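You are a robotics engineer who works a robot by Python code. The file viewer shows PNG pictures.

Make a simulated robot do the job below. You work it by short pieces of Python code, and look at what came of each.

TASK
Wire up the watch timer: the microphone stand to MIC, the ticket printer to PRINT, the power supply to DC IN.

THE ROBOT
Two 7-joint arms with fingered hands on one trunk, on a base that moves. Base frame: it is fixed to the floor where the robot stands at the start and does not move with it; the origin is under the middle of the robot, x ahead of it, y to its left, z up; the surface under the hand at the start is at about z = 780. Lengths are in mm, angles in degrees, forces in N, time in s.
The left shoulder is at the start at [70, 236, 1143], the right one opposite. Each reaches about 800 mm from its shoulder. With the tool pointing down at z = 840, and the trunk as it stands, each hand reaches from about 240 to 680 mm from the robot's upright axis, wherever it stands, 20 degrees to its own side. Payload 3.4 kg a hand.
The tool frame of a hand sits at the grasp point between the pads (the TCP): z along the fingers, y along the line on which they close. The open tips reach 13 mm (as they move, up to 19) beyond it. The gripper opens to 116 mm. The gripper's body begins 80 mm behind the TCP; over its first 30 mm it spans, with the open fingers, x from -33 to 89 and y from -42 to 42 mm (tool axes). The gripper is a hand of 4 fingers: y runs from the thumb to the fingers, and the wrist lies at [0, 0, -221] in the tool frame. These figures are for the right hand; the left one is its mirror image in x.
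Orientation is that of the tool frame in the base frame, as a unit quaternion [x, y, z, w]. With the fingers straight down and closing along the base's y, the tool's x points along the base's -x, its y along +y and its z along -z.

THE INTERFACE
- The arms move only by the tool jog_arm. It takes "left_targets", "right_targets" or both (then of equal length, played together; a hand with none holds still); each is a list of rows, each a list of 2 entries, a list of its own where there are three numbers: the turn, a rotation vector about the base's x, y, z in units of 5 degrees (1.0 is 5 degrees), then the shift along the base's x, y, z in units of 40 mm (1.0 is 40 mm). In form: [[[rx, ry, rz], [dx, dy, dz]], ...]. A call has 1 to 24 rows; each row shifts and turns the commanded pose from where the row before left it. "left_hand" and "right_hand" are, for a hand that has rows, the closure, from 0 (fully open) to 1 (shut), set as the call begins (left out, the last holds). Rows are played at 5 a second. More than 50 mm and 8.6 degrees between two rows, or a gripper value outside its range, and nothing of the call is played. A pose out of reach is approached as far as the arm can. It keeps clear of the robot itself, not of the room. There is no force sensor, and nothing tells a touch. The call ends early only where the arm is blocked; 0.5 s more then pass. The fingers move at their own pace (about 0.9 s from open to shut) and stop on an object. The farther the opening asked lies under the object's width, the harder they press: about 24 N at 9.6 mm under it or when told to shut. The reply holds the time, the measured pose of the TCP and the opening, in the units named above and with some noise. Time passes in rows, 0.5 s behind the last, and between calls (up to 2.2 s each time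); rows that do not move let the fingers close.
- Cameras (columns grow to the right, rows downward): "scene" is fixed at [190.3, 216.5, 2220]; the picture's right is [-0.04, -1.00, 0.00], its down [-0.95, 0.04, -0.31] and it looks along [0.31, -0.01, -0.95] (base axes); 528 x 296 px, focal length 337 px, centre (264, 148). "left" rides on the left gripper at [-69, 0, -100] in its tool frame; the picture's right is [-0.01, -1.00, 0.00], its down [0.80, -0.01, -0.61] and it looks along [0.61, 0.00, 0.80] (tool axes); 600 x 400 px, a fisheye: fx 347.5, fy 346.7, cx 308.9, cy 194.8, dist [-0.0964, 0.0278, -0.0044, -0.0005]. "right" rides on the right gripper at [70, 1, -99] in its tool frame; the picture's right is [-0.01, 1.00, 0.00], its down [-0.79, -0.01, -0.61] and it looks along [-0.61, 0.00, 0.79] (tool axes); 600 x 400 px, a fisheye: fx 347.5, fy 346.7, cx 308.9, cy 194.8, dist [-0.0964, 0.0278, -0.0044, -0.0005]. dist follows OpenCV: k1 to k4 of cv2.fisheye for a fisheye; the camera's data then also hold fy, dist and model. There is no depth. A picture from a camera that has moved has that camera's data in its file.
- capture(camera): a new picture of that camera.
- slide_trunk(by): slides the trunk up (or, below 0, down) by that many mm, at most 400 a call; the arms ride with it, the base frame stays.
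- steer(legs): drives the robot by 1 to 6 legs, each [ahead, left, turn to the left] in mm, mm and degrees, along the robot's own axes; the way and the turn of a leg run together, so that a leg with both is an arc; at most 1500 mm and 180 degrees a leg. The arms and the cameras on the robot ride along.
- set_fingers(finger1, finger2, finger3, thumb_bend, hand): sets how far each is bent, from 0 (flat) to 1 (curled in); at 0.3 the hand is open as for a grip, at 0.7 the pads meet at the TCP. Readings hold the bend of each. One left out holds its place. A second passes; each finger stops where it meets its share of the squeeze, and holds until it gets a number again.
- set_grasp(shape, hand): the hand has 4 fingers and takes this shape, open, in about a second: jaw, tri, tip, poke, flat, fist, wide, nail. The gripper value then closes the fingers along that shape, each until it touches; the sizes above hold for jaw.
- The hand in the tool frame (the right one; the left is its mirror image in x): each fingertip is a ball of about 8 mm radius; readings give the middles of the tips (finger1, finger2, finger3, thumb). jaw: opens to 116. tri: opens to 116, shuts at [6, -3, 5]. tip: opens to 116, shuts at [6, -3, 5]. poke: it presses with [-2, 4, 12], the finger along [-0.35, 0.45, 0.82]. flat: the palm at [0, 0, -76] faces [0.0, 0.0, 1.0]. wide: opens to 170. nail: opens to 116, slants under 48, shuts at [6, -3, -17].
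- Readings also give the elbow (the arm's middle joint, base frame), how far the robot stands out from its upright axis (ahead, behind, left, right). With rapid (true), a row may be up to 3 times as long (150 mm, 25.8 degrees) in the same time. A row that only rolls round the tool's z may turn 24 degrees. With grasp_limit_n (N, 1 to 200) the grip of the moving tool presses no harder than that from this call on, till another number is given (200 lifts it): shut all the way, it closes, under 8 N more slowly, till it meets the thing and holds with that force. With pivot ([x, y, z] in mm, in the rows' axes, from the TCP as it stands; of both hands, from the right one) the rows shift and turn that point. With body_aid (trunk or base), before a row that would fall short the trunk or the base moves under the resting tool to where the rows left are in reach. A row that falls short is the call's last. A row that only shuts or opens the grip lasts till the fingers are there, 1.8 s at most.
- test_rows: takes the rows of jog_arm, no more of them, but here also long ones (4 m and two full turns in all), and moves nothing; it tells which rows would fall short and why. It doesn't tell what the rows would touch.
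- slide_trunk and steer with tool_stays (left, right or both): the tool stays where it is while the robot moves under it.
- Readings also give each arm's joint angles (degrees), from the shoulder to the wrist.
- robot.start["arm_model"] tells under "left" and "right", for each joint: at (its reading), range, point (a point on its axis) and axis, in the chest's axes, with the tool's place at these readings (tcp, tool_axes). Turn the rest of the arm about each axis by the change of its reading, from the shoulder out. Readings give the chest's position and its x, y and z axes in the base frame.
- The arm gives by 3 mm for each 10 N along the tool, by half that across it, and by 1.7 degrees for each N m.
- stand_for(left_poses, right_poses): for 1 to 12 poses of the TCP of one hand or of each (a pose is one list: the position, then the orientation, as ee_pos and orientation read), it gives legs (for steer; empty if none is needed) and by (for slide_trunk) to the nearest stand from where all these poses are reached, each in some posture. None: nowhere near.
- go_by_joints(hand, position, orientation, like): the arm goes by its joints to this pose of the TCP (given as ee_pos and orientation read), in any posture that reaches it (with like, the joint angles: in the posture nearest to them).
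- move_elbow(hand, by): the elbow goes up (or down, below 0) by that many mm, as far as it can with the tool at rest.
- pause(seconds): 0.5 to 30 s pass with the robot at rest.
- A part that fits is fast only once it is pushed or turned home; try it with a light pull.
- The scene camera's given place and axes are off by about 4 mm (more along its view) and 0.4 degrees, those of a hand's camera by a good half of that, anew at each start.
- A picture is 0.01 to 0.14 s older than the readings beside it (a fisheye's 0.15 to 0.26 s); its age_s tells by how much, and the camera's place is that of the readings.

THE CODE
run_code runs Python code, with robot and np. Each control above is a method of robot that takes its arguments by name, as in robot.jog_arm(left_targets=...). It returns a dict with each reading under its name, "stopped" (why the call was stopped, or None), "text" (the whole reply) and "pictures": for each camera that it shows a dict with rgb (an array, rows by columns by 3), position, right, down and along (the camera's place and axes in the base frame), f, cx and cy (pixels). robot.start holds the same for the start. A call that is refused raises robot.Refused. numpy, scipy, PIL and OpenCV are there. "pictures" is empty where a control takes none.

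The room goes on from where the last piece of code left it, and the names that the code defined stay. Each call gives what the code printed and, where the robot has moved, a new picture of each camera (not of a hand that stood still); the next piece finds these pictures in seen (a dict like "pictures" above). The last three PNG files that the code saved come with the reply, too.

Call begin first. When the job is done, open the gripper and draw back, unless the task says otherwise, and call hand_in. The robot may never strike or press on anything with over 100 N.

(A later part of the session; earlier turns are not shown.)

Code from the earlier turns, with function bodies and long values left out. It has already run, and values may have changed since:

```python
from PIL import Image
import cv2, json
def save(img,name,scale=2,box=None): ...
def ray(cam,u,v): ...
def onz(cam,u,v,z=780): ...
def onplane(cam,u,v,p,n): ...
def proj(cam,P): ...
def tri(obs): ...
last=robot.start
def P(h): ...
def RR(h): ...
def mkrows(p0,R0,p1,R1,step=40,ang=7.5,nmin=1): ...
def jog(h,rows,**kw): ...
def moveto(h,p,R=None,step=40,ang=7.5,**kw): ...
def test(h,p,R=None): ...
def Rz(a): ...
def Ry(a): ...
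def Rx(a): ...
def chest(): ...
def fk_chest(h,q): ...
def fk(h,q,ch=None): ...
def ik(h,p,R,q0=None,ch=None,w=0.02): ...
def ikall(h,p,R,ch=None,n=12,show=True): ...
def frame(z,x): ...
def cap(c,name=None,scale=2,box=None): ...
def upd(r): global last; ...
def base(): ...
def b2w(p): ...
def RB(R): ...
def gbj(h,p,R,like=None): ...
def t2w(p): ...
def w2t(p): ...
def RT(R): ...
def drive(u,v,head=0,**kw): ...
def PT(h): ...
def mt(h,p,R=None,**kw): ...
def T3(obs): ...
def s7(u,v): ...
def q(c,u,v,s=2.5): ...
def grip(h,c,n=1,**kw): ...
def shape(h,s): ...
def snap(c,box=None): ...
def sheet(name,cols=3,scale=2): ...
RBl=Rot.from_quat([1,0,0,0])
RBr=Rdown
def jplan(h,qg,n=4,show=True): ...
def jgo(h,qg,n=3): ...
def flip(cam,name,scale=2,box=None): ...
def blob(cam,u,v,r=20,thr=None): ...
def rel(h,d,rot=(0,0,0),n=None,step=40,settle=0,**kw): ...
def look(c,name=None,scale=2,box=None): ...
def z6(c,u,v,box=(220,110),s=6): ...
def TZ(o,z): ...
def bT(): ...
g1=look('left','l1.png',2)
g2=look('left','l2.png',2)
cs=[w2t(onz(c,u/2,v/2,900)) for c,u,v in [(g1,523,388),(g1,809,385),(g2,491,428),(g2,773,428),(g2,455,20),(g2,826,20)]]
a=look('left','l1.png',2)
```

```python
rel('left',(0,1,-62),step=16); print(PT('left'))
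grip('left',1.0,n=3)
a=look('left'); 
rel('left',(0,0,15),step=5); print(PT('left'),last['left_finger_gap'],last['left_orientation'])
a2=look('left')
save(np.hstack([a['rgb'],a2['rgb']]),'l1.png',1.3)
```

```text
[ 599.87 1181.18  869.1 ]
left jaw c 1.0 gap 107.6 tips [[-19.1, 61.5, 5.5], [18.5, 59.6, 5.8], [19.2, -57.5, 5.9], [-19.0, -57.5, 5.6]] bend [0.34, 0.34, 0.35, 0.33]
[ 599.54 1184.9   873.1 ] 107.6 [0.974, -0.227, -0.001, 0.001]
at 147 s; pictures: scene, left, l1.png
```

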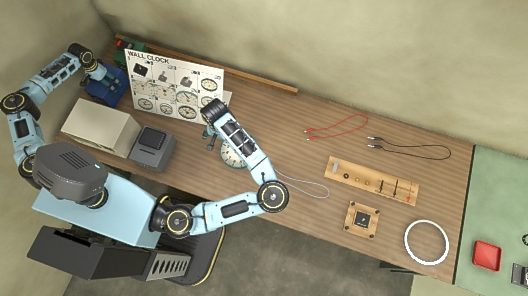

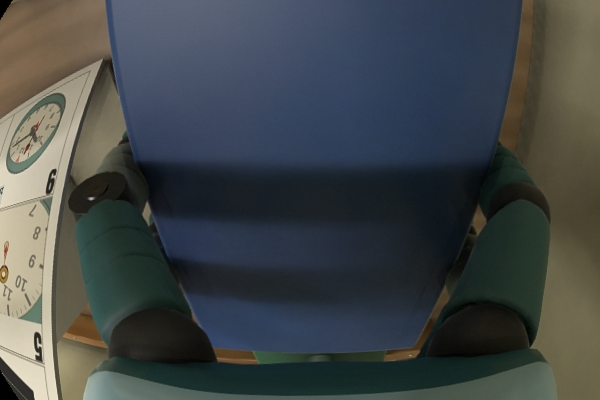

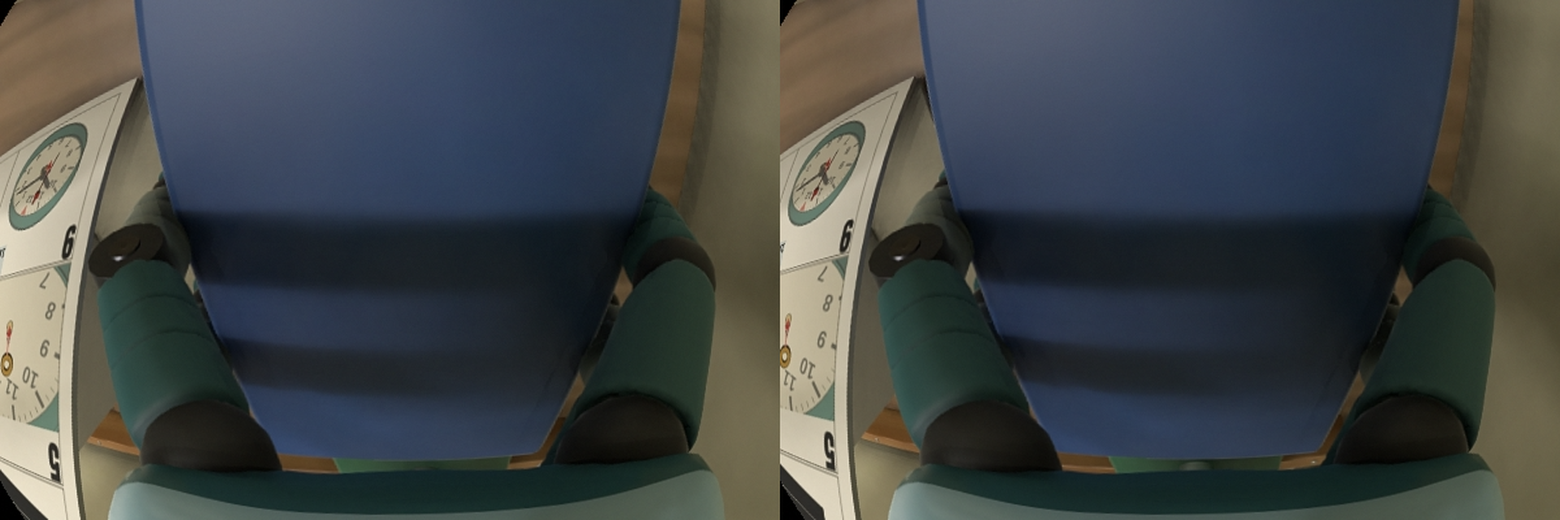

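```python
print(last['chest position'],last['chest axes'],last['left_joint angles'])
print(w2t(a['position']),w2t(a2['position']),a['along'],a2['along'])
def shift(A,B,box):
    f=lambda c:cv2.cvtColor(c['rgb'],cv2.COLOR_RGB2GRAY).astype(np.float32)
    x0,y0,x1,y1=box;t=f(A)[y0:y1,x0:x1];m=12
    X0=max(0,x0-m);Y0=max(0,y0-m)
    res=cv2.matchTemplate(f(B)[Y0:y1+m,X0:x1+m],t,cv2.TM_CCOEFF_NORMED)
    _,mx,_,(i,j)=cv2.minMaxLoc(res)
    def sub(a,b,c): return 0.5*(a-c)/(a-2*b+c)
    dx=sub(*res[j,i-1:i+2]) if 0<i<res.shape[1]-1 else 0; dy=sub(*res[j-1:j+2,i]) if 0<j<res.shape[0]-1 else 0
    return np.array([X0+i+dx-x0,Y0+j+dy-y0]),round(mx,3)
print('card',shift(a,a2,(12,90,60,180)),'card corner',shift(a,a2,(80,50,108,90)),'psu corner R',shift(a,a2,(395,335,425,352)),'psu L',shift(a,a2,(200,325,225,355)))
save(np.vstack([a['rgb'][290:380,170:470],a2['rgb'][290:380,170:470]]),'l1.png',5)
```

```text
[330.1, 692.3, 1212.9] [[0.9356, -0.3531, -0.006], [0.3531, 0.9356, -0.0031], [0.0067, 0.0008, 1.0]] [75.6, 56.5, -88.9, 66.8, 86.8, -76.7, -85.0]
[ 533.09 1188.03  970.5 ] [ 533.45 1191.9   974.3 ] [ 0.55 -0.27 -0.79] [ 0.54 -0.26 -0.8 ]
card (array([-1.26, -2.48], dtype=float32), 0.856) card corner (array([-3.02, -0.2 ], dtype=float32), 0.987) psu corner R (array([ 0.42, -1.08], dtype=float32), 0.9) psu L (array([-0.01,  0.03], dtype=float32), 0.996)
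at 147 s; pictures: l1.png
```

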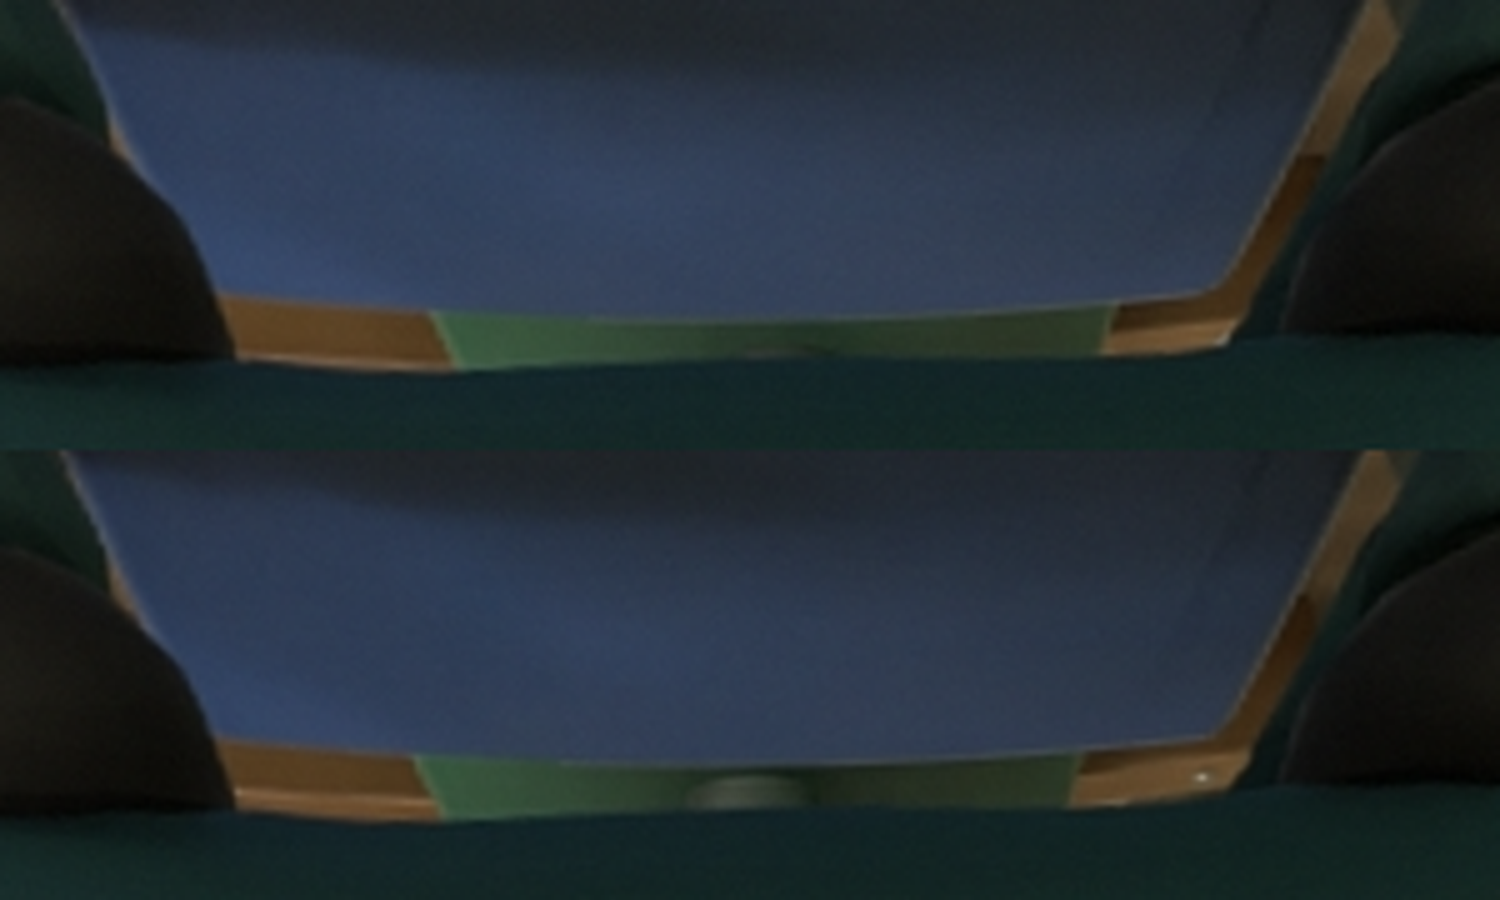

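```python
rel('left',(0,0,6),step=3); a3=look('left'); print(PT('left'),last['left_finger_gap'])
upd(robot.pause(seconds=6)); a4=look('left'); print(PT('left'),last['left_finger_gap'],last['left_fingertips'])
def edge_row(c,col,r0,r1):
    b=c['rgb'][r0:r1,col-8:col+8].astype(float).mean(1); s=b[:,2]-b[:,1]; m=(s[:3].mean()+s[-3:].mean())/2
    i=np.argmax(s<m); return r0+i-1+(s[i-1]-m)/(s[i-1]-s[i])
print([edge_row(c,280,340,360) for c in (a,a2,a3,a4)])
print([shift(a,c,(95,10,125,40)) for c in (a2,a3,a4)])
```

```text
[ 598.23 1182.7   888.  ] 107.6
[ 598.13 1182.67  887.9 ] 107.6 [[-18.8, 60.4, 5.9], [18.5, 59.6, 5.8], [19.2, -57.5, 5.9], [-19.0, -57.5, 5.6]]
[np.float64(352.6619812583668), np.float64(351.53834808259586), np.float64(351.491935483871), np.float64(351.4765729585007)]
[(array([ 1.88, -0.72], dtype=float32), 0.988), (array([ 1.96, -0.75], dtype=float32), 0.99), (array([ 1.99, -1.  ], dtype=float32), 0.989)]
at 156 s; pictures: scene, left
```

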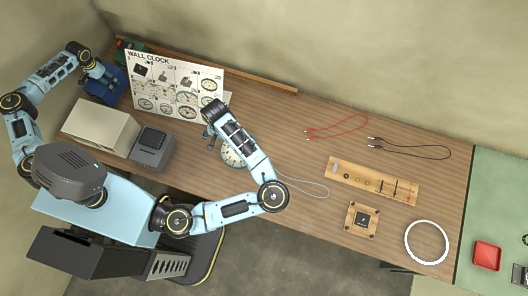

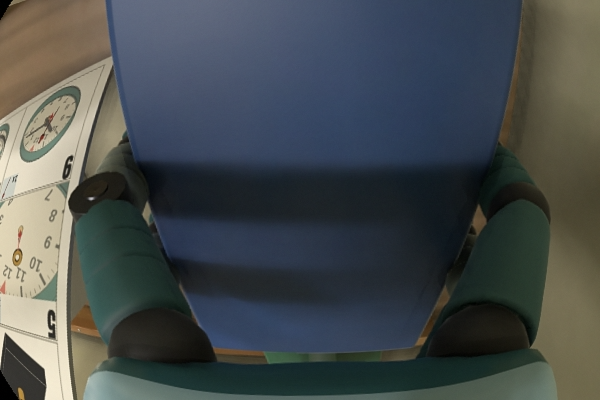

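```python
upd(robot.slide_trunk(by=170)); a5=look('left'); print(PT('left'),last['left_finger_gap'],edge_row(a5,280,340,360))
save(cap('scene')['rgb'],'s1.png',5,(0,0,260,200))
```

```text
[ 598.92 1182.   1058.5 ] 107.6 351.5695592286501
at 159 s; pictures: scene, right, left, s1.png
```

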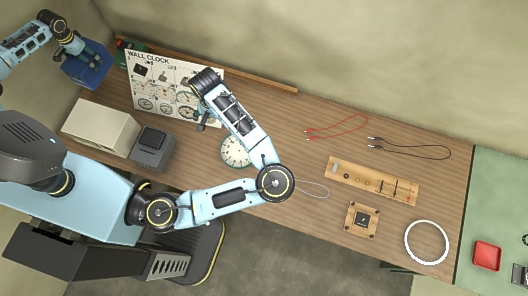

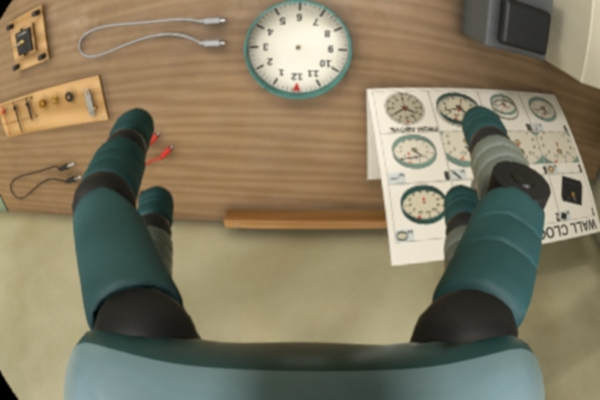

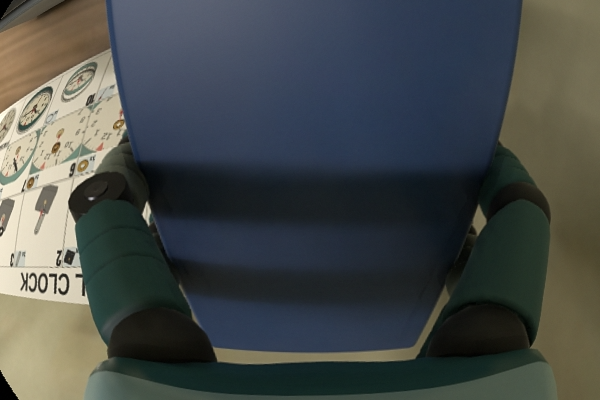

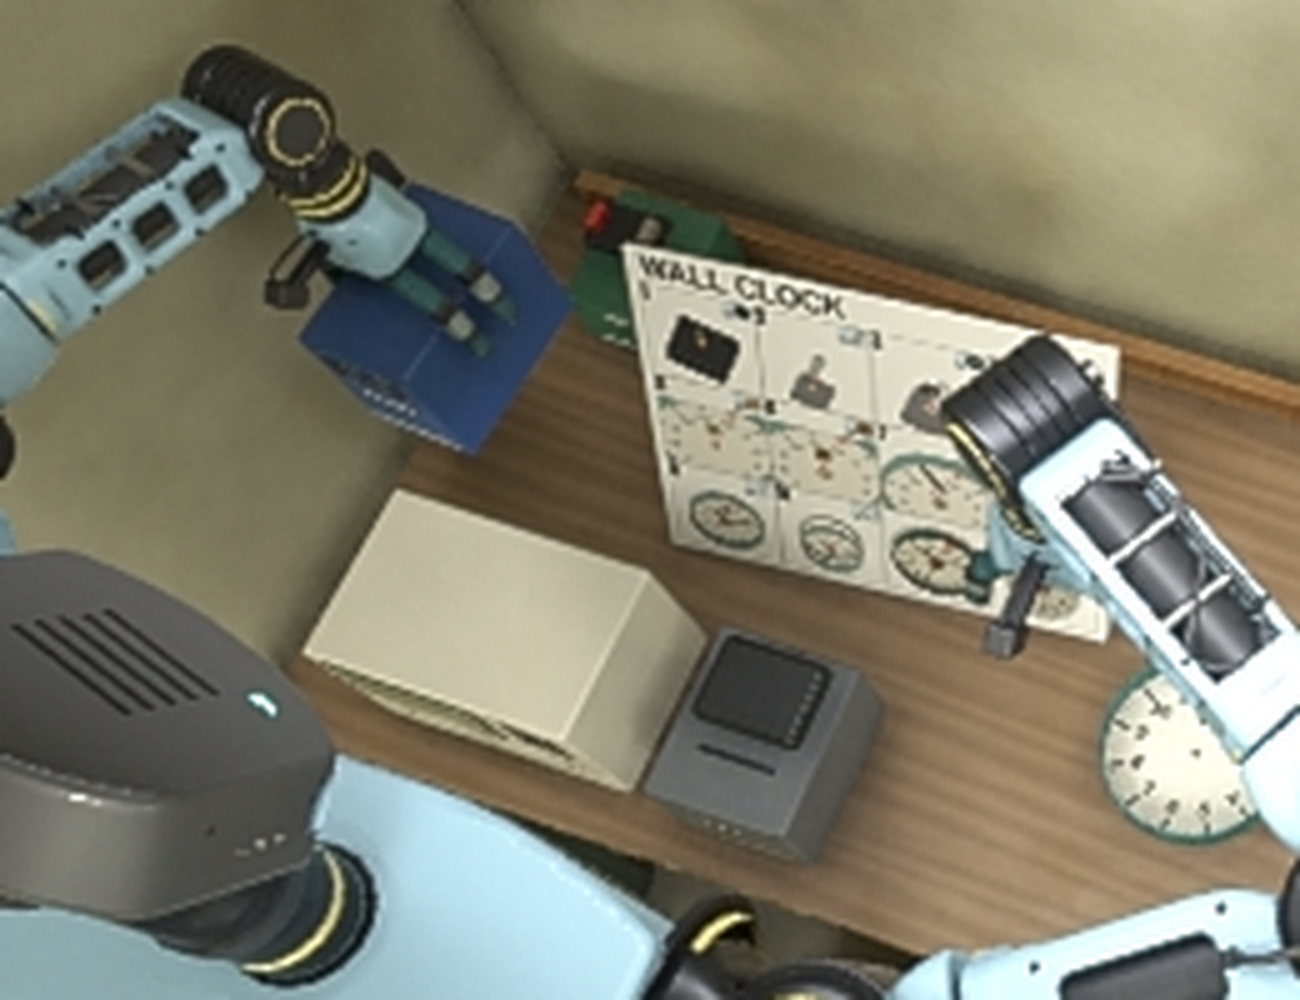

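```python
drive(-80,760)
a5=look('left'); print(PT('left'),last['left_finger_gap'],edge_row(a5,280,340,360))
drive(-80,100)
a5=look('left'); print(PT('left'),last['left_finger_gap'],edge_row(a5,280,340,360))
```

```text
base T [-77.55 758.84   0.  ] 0.3000000000000007 stands out [584.0, 263.0, 517.0, 527.0]
[ 458.03 1184.49 1059.3 ] 107.6 351.51446280991735
base T [-83.58  98.17   0.  ] 0.7000000000000028 stands out [582.0, 263.0, 516.0, 528.0]
[ 452.18  529.02 1058.8 ] 107.6 351.6023965141612
at 167 s; pictures: scene, right, left
```

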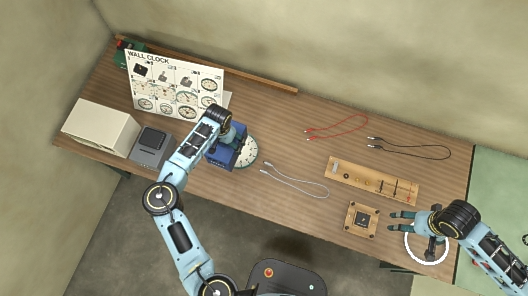

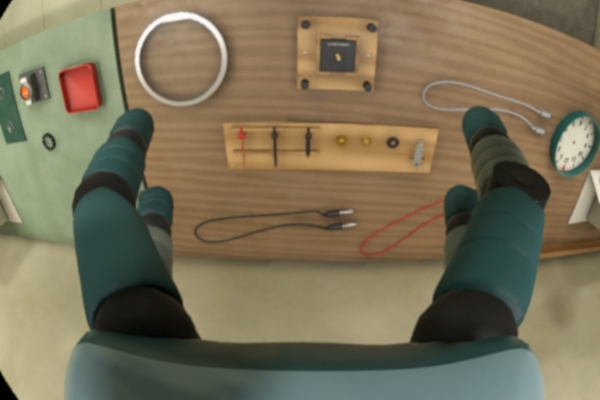

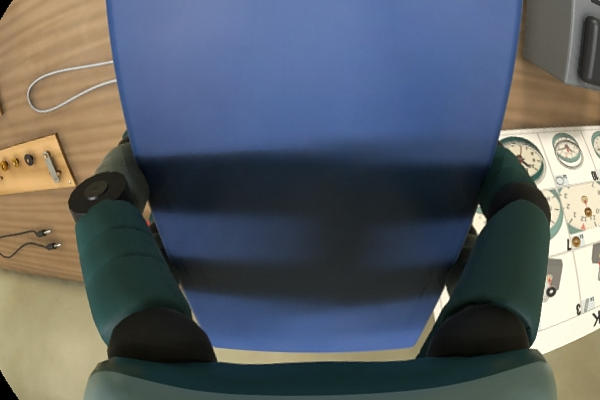

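```python
drive(100,120,-20)
print(PT('left'),last['left_finger_gap'])
mt('left',[755,430,1040],RBl,step=15,ang=3)
a5=look('left'); print(edge_row(a5,280,340,360))
```

```text
base T [ 94.81 113.84   0.  ] -19.699999999999996 stands out [579.0, 263.0, 518.0, 528.0]
[ 744.19  331.96 1059.3 ] 107.6
left T [ 757.06  429.31 1039.3 ] err [ 2.06 -0.69 -0.7 ] ang 0.36 j [70.8, 61.6, -83.7, 57.5, 87.9, -76.1, -74.4] elbowT [ 461.99  478.76 1339.7 ]
351.1618876941458
at 174 s; pictures: scene, right, left
```

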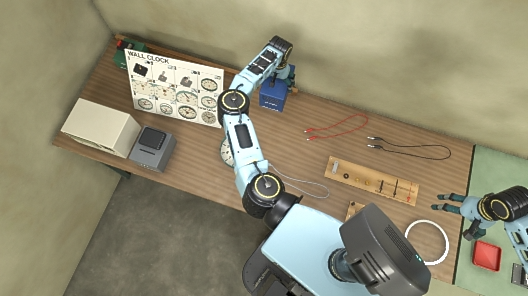

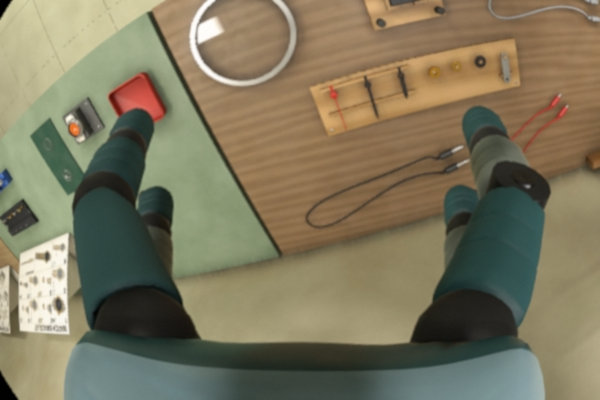

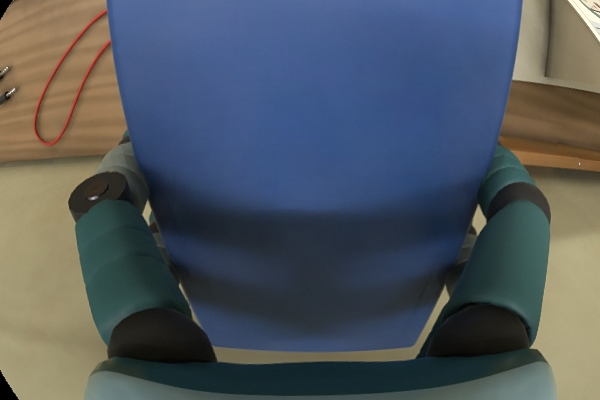

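```python
print('rail',w2t(onz(a5,550,141,780)),w2t(onz(a5,595,146,780)))
upd(robot.slide_trunk(by=-150)); upd(robot.pause(seconds=0.5)); print(PT('left'))
mt('left',[768,430,882],RBl,step=5)
a5=look('left'); print(edge_row(a5,280,340,360),PT('left'))
for i in range(4):
    rel('left',(0,0,-4),n=2); a5=look('left'); print(edge_row(a5,280,340,360),PT('left'),last['left_finger_gap'])
```

```text
rail [859.64 784.33 780.  ] [855.87 906.32 780.  ]
[755.76 430.21 889.1 ]
left T [767.58 429.74 881.6 ] err [-0.42 -0.26 -0.4 ] ang 0.15 j [72.0, 57.9, -86.2, 50.8, 89.6, -74.8, -77.3] elbowT [ 469.17  459.66 1189.  ]
350.83733333333333 [767.92 429.98 881.7 ]
350.90014064697607 [766.83 429.46 878.9 ] 107.6
350.8828320802005 [767.79 429.18 874.1 ] 107.6
350.9578313253012 [767.16 430.01 871.  ] 107.6
351.0921409214092 [768.62 430.67 870.1 ] 107.6
at 183 s; pictures: scene, right, left
```

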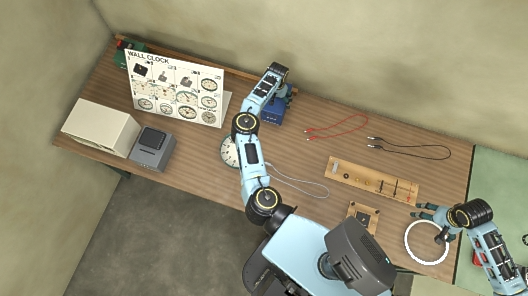

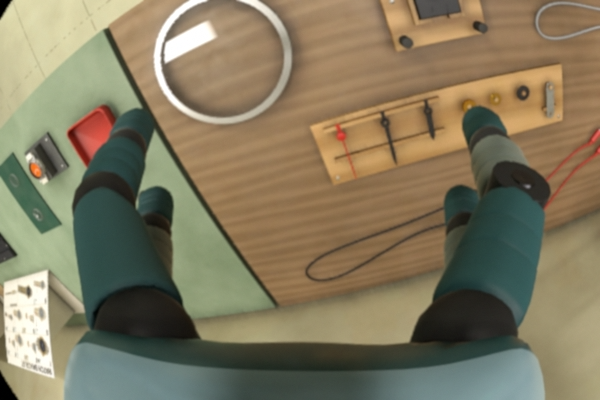

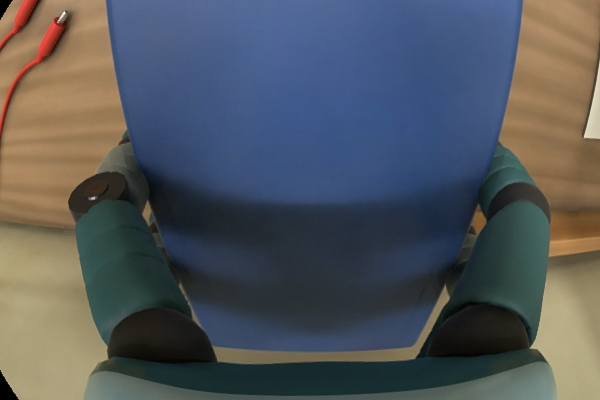

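```python
rel('left',(0,0,-3),n=2); print(PT('left'))
grip('left',0.0,n=4); print(PT('left'))
rel('left',(0,0,90),step=20); print(PT('left'))
mt('left',[620,430,960],RBl)
ps1=look('left','l1.png',2)
```

```text
[768.62 430.67 870.  ]
left jaw c 0.0 gap 115.4 tips [[-19.0, 66.7, 3.0], [19.7, 66.1, 5.4], [18.8, -66.7, 5.1], [-18.1, -62.8, 6.5]] bend [0.29, 0.3, 0.3, 0.3]
[768.33 430.88 870.1 ]
[766.85 432.25 953.6 ]
left T [622.18 425.2  959.8 ] err [ 2.18 -4.8  -0.2 ] ang 0.25 j [71.0, 92.2, -81.1, 105.3, 88.0, -79.7, -56.6] elbowT [ 351.64  566.87 1234.3 ]
at 190 s; pictures: scene, left, l1.png
```

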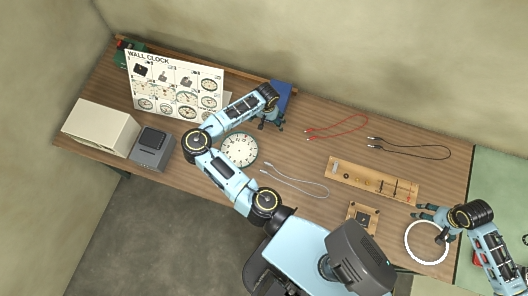

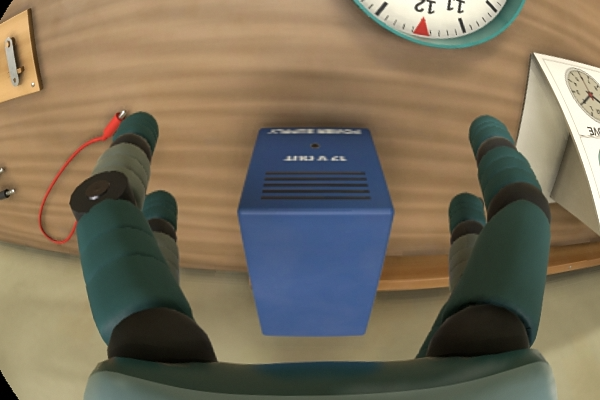

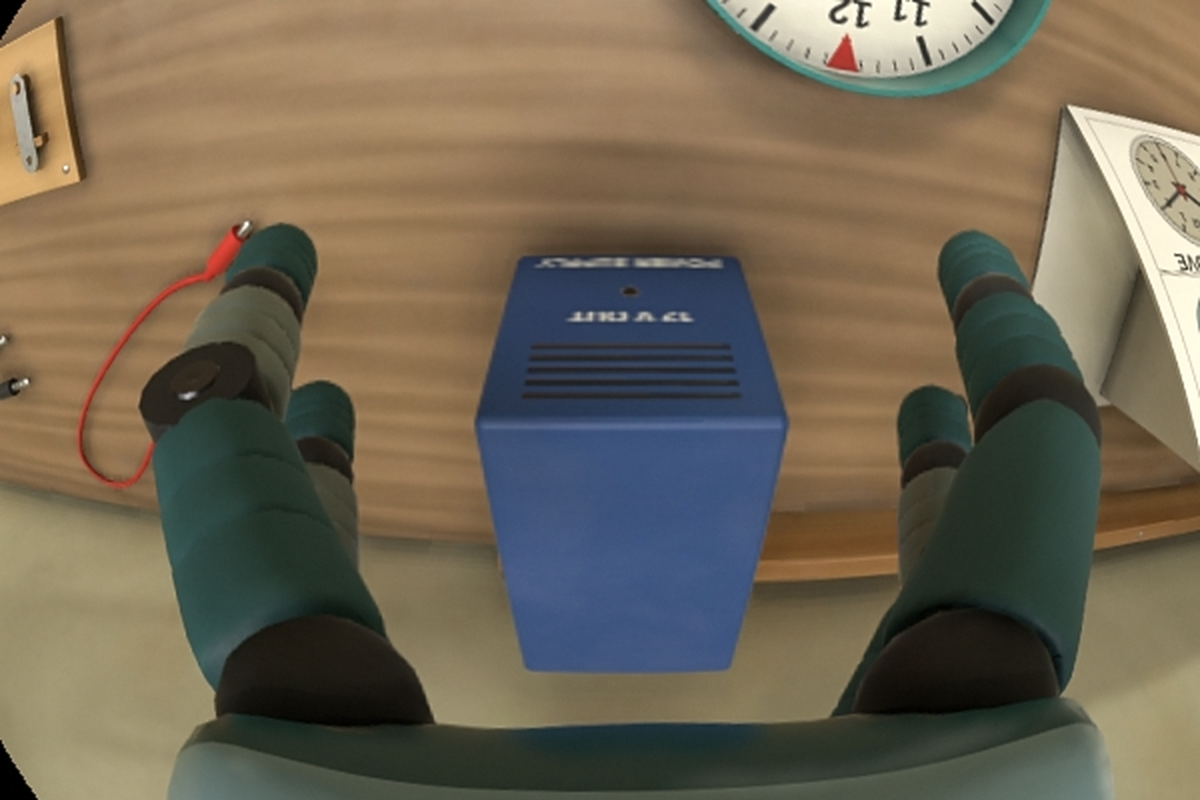

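```python
def r2t(p):
    b=bT(); return Rz(b[2]).apply(np.array(p,float))+[b[0],b[1],0]
def home(h,z=1040,x=440,y=210,yaw=0):
    s=1 if h=='left' else -1
    return mt(h,r2t([x,s*y,z]),Rz(bT()[2]+yaw)*(RBl if h=='left' else RBr))
home('left',1020); home('right',1020)
upd(robot.slide_trunk(by=-40))
drive(150,-70,0)
print(PT('left'),PT('right'),last['chest position'])
```

```text
left T [ 581.89  162.63 1020.2 ] err [ 2.17 -0.65  0.2 ] ang 0.26 j [83.9, 55.3, -81.7, 112.1, 88.1, -94.3, -33.1] elbowT [ 483.22  452.13 1220.4 ]
right T [ 438.98 -230.81 1020.1 ] err [0.84 1.33 0.1 ] ang 0.3 j [91.7, 56.0, -90.7, 112.5, 91.0, -90.3, -33.5] elbowT [ 175.56 -384.94 1240.2 ]
base T [155.13 -68.82   0.  ] 0.10000000000000142 stands out [491.0, 263.0, 512.0, 511.0]
[593.29 141.38 981.1 ] [ 593.45 -277.97  980.4 ] [122.1, -118.8, 1197.3]
at 200 s; pictures: scene, right, left
```

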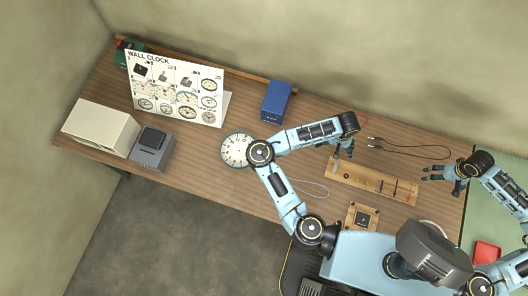

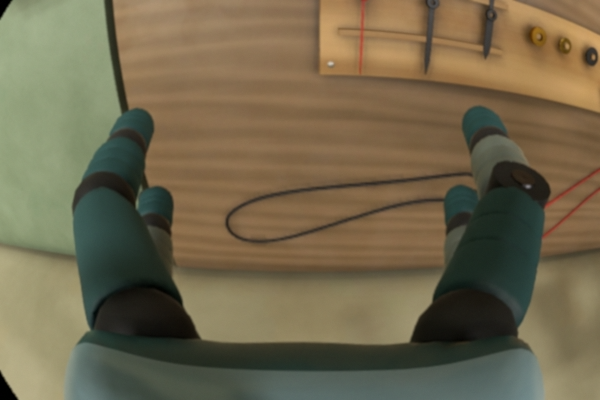

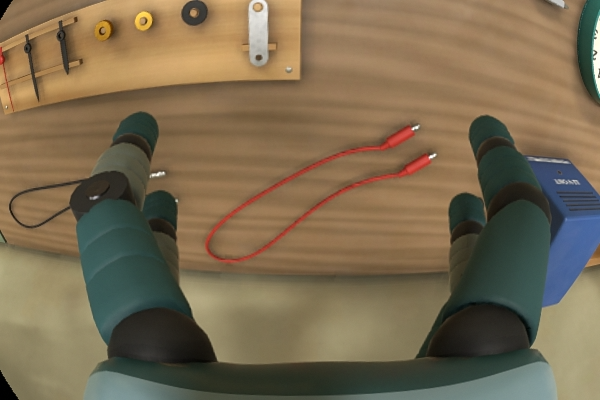

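```python
upd(robot.slide_trunk(by=-50))
mt('right',[560,-380,1000],RBr)
drive(185,-100,0)
mt('left',[700,-80,900],Rz(90)*RBl)
k1=look('left')
mt('left',[712,-85,840],Rz(90)*RBl,step=20)
k2=look('left','l1.png',5,(190,60,430,280))
```

```text
right T [ 559.62 -381.82  997.2 ] err [-0.38 -1.82 -2.8 ] ang 0.27 j [98.6, 75.5, -86.2, 117.1, 97.3, -99.5, -47.8] elbowT [ 317.43 -562.27 1166.  ]
base T [183.33 -98.07   0.  ] 0.0 stands out [491.0, 263.0, 512.0, 559.0]
left T [698.54 -82.07 898.7 ] err [-1.46 -2.07 -1.3 ] ang 0.27 j [82.9, 13.2, -84.4, 74.2, 82.4, -91.9, 60.7] elbowT [ 526.13  169.98 1116.4 ]
left T [714.07 -84.46 841.7 ] err [2.07 0.54 1.7 ] ang 0.23 j [77.7, 10.0, -86.9, 66.8, 78.1, -86.1, 57.0] elbowT [ 521.51  155.   1088.4 ]
at 210 s; pictures: scene, right, left, l1.png
```

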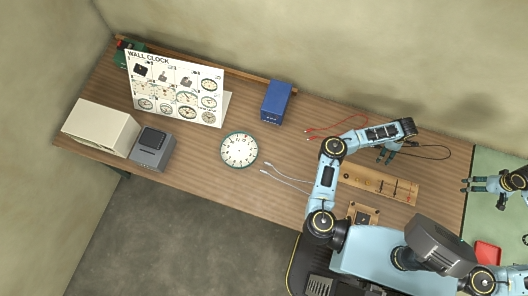

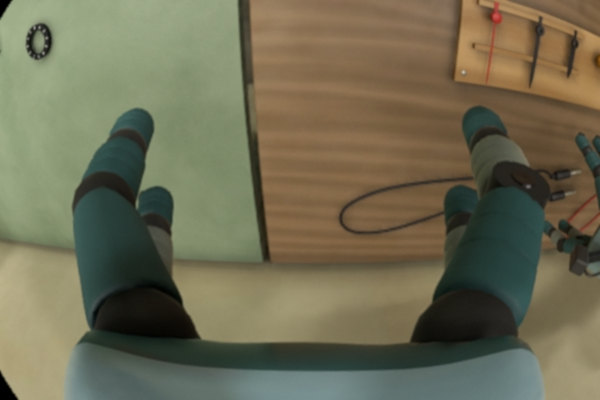

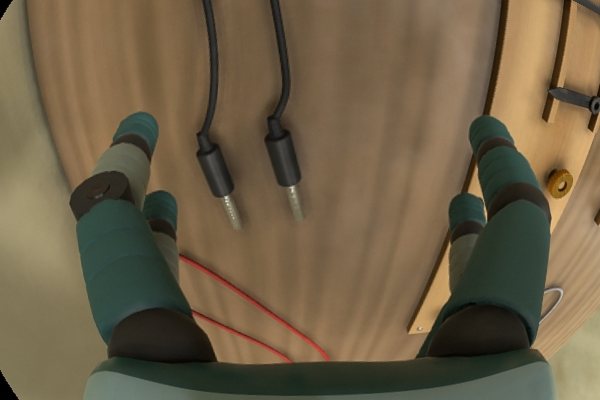

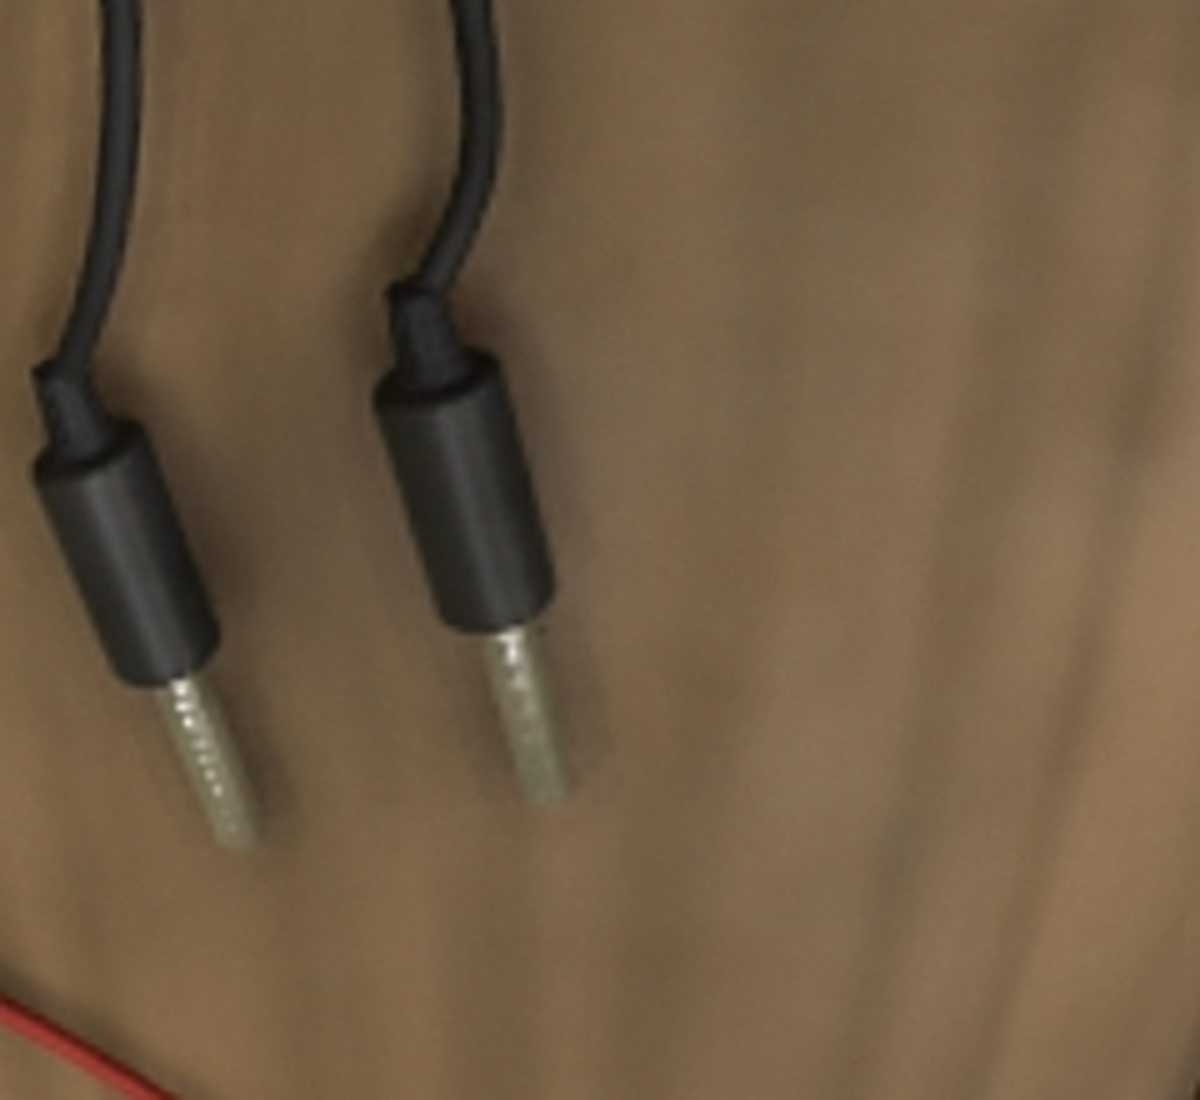

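```python
def zz(c,u,v,box,s): return (c,box[0]+(u+.5)/s-.5,box[1]+(v+.5)/s-.5)
B=(190,60)
for nm,pts in dict(A=[(550,806),(498,595),(437,382),(412,290),(374,400),(498,360),(441,608),(553,580)],B=[(240,852),(166,648),(88,448),(55,372),(33,468),(143,425),(112,663),(219,630)]).items():
    X=np.array([TZ(zz(k2,*p,B,5),786.5) for p in pts]); print(nm);print(X)
    d=X[0]-X[2]; print('yaw',np.degrees(np.arctan2(d[1],d[0])),'pin',np.linalg.norm(X[0]-X[1]),'body',np.linalg.norm(X[1]-X[2]),'relief',np.linalg.norm(X[3]-X[2]),'dia',np.linalg.norm(X[4]-X[5]),np.linalg.norm(X[6]-X[7]))
save(k1['rgb'],'l1.png',5,(230,0,430,200))
```

```text
A
[[719.68 -14.36 786.5 ]
 [725.02 -44.94 786.5 ]
 [730.55 -71.1  786.5 ]
 [732.64 -81.45 786.5 ]
 [737.06 -69.09 786.5 ]
 [724.37 -73.58 786.5 ]
 [731.29 -43.18 786.5 ]
 [719.06 -46.95 786.5 ]]
yaw 100.85157309189489 pin 31.048219406822817 body 26.740249473199643 relief 10.55096307075195 dia 13.461419916245502 12.801808214779797
B
[[758.39  -5.93 786.5 ]
 [763.12 -37.58 786.5 ]
 [768.3  -64.02 786.5 ]
 [770.65 -73.31 786.5 ]
 [775.03 -61.73 786.5 ]
 [761.77 -66.64 786.5 ]
 [770.   -35.4  786.5 ]
 [756.53 -40.12 786.5 ]]
yaw 99.67953209309324 pin 31.994877660167 body 26.94921331814652 relief 9.583938874116344 dia 14.139923803762583 14.27417648653563
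at 210 s; pictures: l1.png
```

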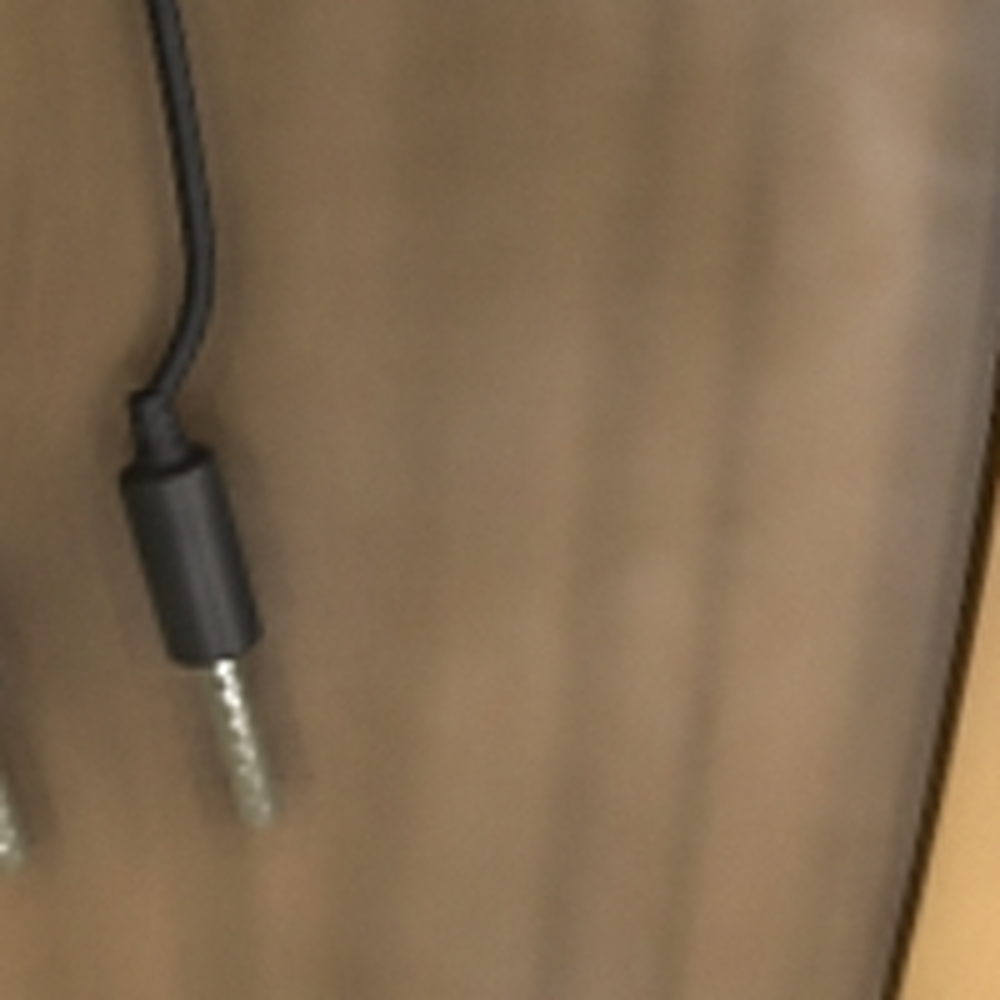

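```python
def Rh(h,yaw=0,pitch=0,roll=0): return Rz(yaw)*Ry(pitch)*Rx(roll)*(RBl if h=='left' else RBr)
def fwd(yaw): return np.array([np.cos(np.radians(yaw)),np.sin(np.radians(yaw)),0])
def fingers(h,front=None,rear=None):
    kw={}
    if front is not None: kw.update(finger2=float(front),finger3=float(front))
    if rear is not None: kw.update(finger1=float(rear),thumb_bend=float(rear))
    upd(robot.set_fingers(hand=h,**kw)); print(h,'tips',last[h+'_fingertips'],'bend',last[h+'_bend'],'gap',last[h+'_finger_gap'])
def tool2w(h,p): return P(h)+RR(h).apply(p)
def mark(cam,pts,name,box,s=5):
    a=np.array(Image.fromarray(cam['rgb'][box[1]:box[3],box[0]:box[2]]).resize(((box[2]-box[0])*s,(box[3]-box[1])*s),Image.LANCZOS))
    for p in pts:
        u,v=proj(cam,p); cv2.drawMarker(a,(int((u-box[0]+.5)*s),int((v-box[1]+.5)*s)),(0,255,255),cv2.MARKER_CROSS,14,1)
    Image.fromarray(a).save(name)
grip('left',0.78)
pinA=np.array([725.02,-44.94,786.5])-17*fwd(100.8)
tcp=pinA-19*fwd(100.8)
mt('left',[tcp[0],tcp[1],815],Rh('left',100.8),step=15)
k3=look('left')
tips=np.array(last['left_fingertips'])
mark(k3,[tool2w('left',t) for t in tips]+[t2w(pinA),tool2w('left',[19,0,PT('left')[2]-786.5])],'l1.png',(190,60,430,280))
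```

```text
left jaw c 0.78 gap 24.7 tips [[-19.4, 18.4, 3.2], [18.1, 17.3, 4.0], [19.3, -17.8, 2.7], [-18.5, -17.6, 3.7]] bend [0.64, 0.64, 0.64, 0.62]
left T [730.66 -81.11 813.4 ] err [-1.11 -0.81 -1.6 ] ang 0.16 j [75.0, 6.6, -86.7, 57.5, 76.6, -83.3, 62.2] elbowT [ 518.55  137.01 1077.1 ]
at 214 s; pictures: scene, left, l1.png
```

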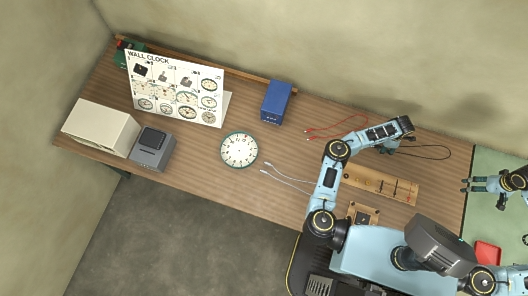

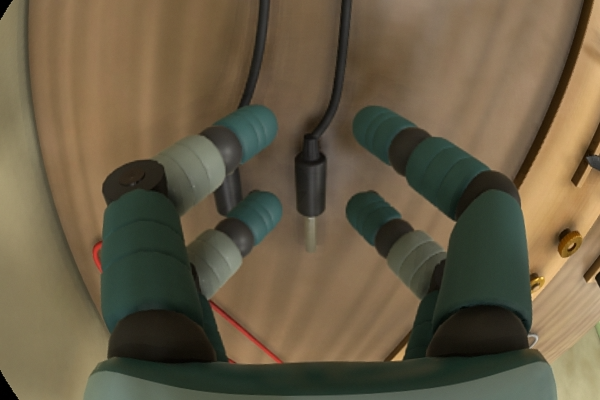

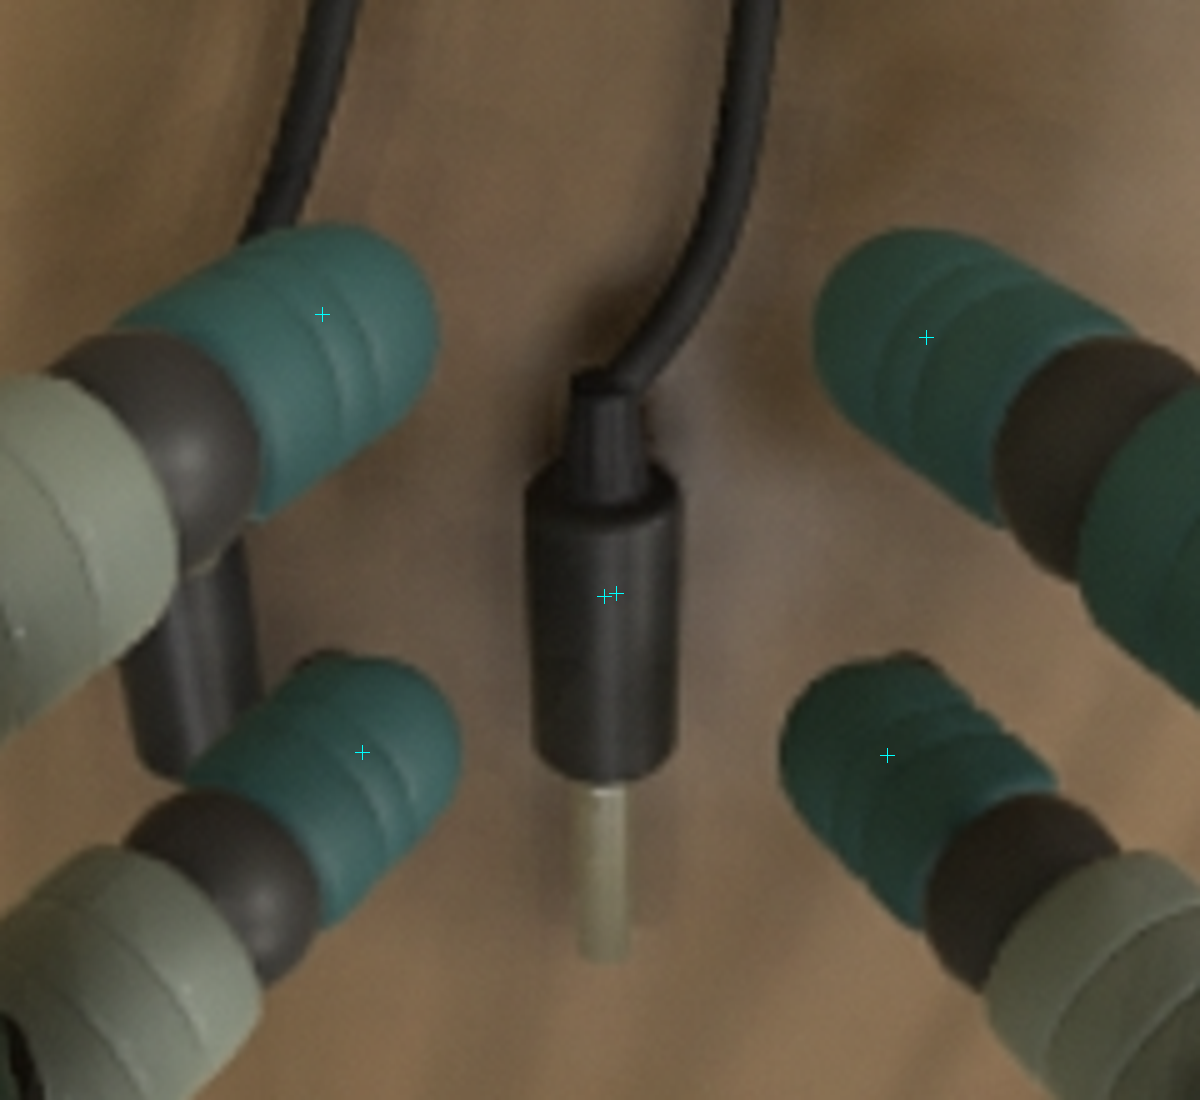

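```python
print(last['left_fingertips'])
rel('left',(1.2,0.8,-15),step=6,settle=2); print(PT('left'))
for i in range(5):
    rel('left',(0,0,-1.5),settle=3); print(PT('left'),np.array(last['left_fingertips'])[:,2])
k4=look('left')
mark(k4,[tool2w('left',t) for t in last['left_fingertips']]+[t2w(pinA)],'l1.png',(190,80,430,300))
```

```text
[[-19.1, 20.5, 4.5], [19.6, 20.4, 5.3], [19.4, -21.4, 5.0], [-18.0, -20.1, 4.2]]
[731.1  -79.45 797.  ]
[731.58 -78.73 797.5 ] [4.5 5.3 5.  4.2]
[732.75 -79.58 795.9 ] [4.5 5.3 5.  4.2]
[732.12 -79.6  795.3 ] [4.5 5.3 5.  4.2]
[731.71 -79.65 794.9 ] [4.5 5.3 5.  4.2]
[732.61 -78.35 795.3 ] [3.5 5.3 5.  5.1]
at 220 s; pictures: scene, left, l1.png
```

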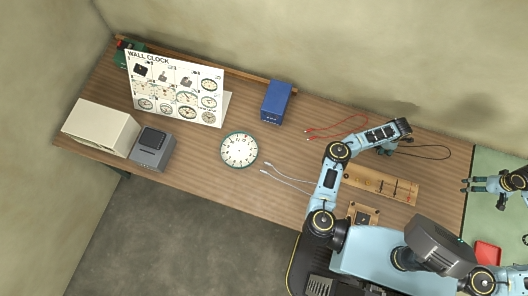

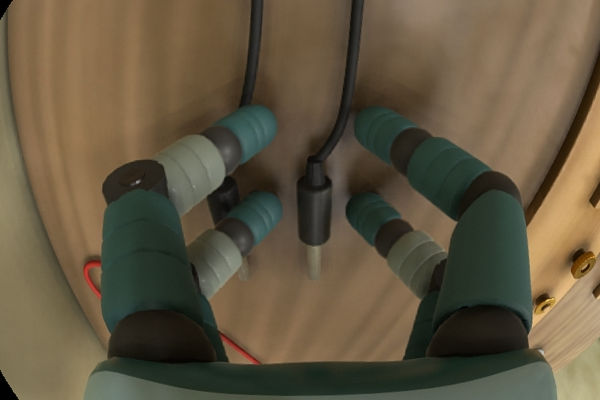

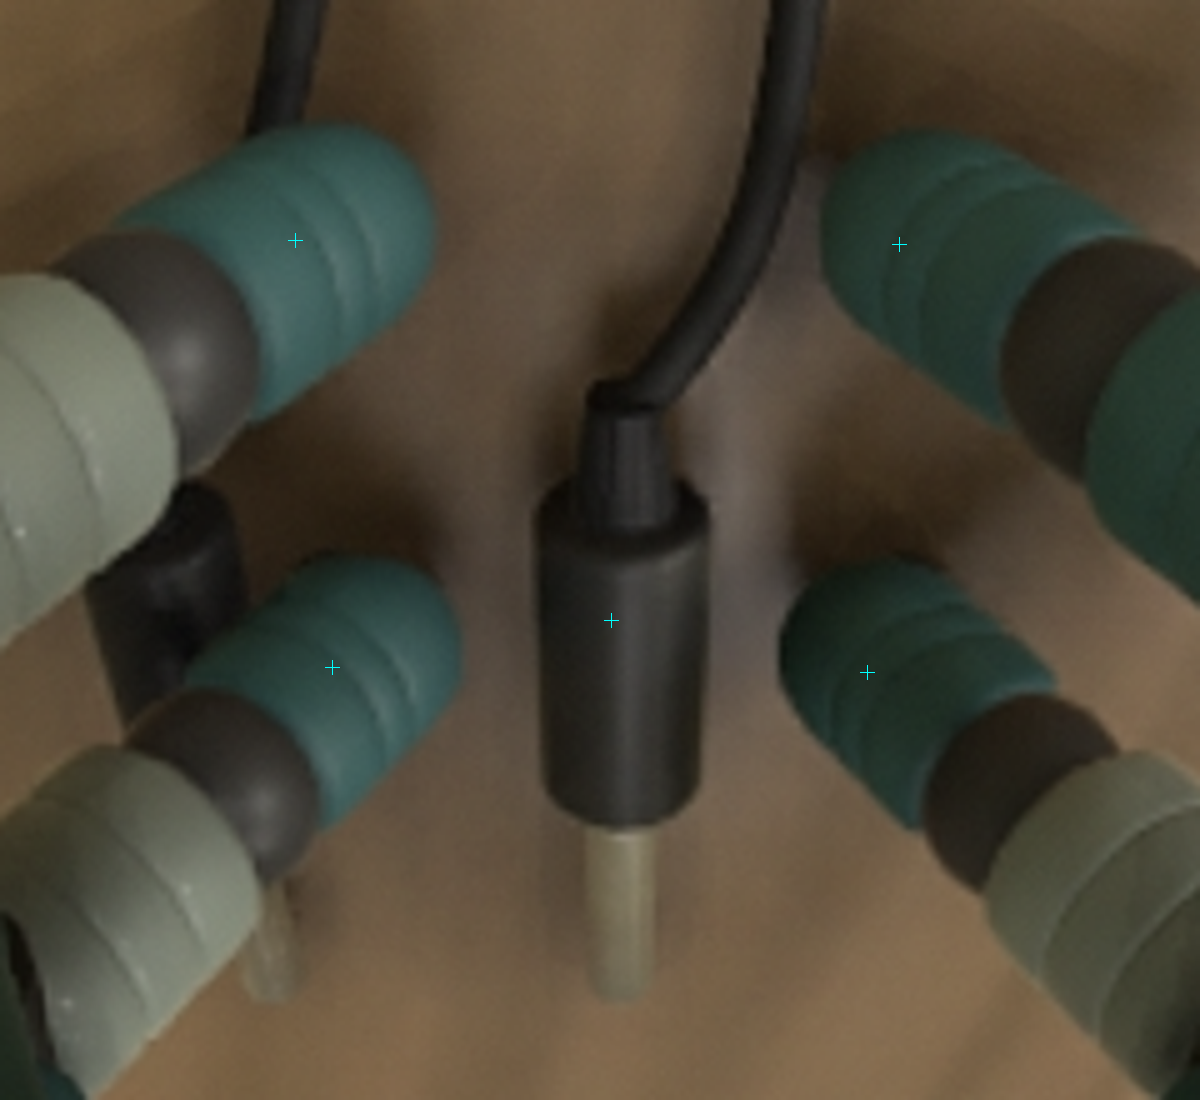

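```python
rel('left',(0,0,3.5),settle=3); print(PT('left'))
fingers('left',front=0.72)
k5=look('left'); print(PT('left'),last['left_fingertips'])
rel('left',(0,0,25),step=6)
k6=look('left'); print(PT('left'),last['left_fingertips'])
bx=(220,110,410,310)
save(np.hstack([k['rgb'][bx[1]:bx[3],bx[0]:bx[2]] for k in (k5,k6)]),'l1.png',4)
```

```text
[732.52 -79.24 793.7 ]
left tips [[-17.8, 20.7, 5.8], [19.0, 14.0, 4.9], [19.7, -11.8, 5.2], [-18.2, -20.0, 5.1]] bend [0.61, 0.67, 0.67, 0.61] gap 27.3
[732.52 -79.24 793.9 ] [[-17.8, 20.7, 5.8], [19.0, 14.0, 4.9], [19.7, -11.8, 5.2], [-18.2, -20.0, 5.1]]
[732.66 -78.76 819.8 ] [[-19.3, 21.8, 5.2], [19.0, 14.0, 4.9], [19.7, -11.8, 5.2], [-18.2, -20.0, 5.1]]
at 224 s; pictures: scene, left, l1.png
```

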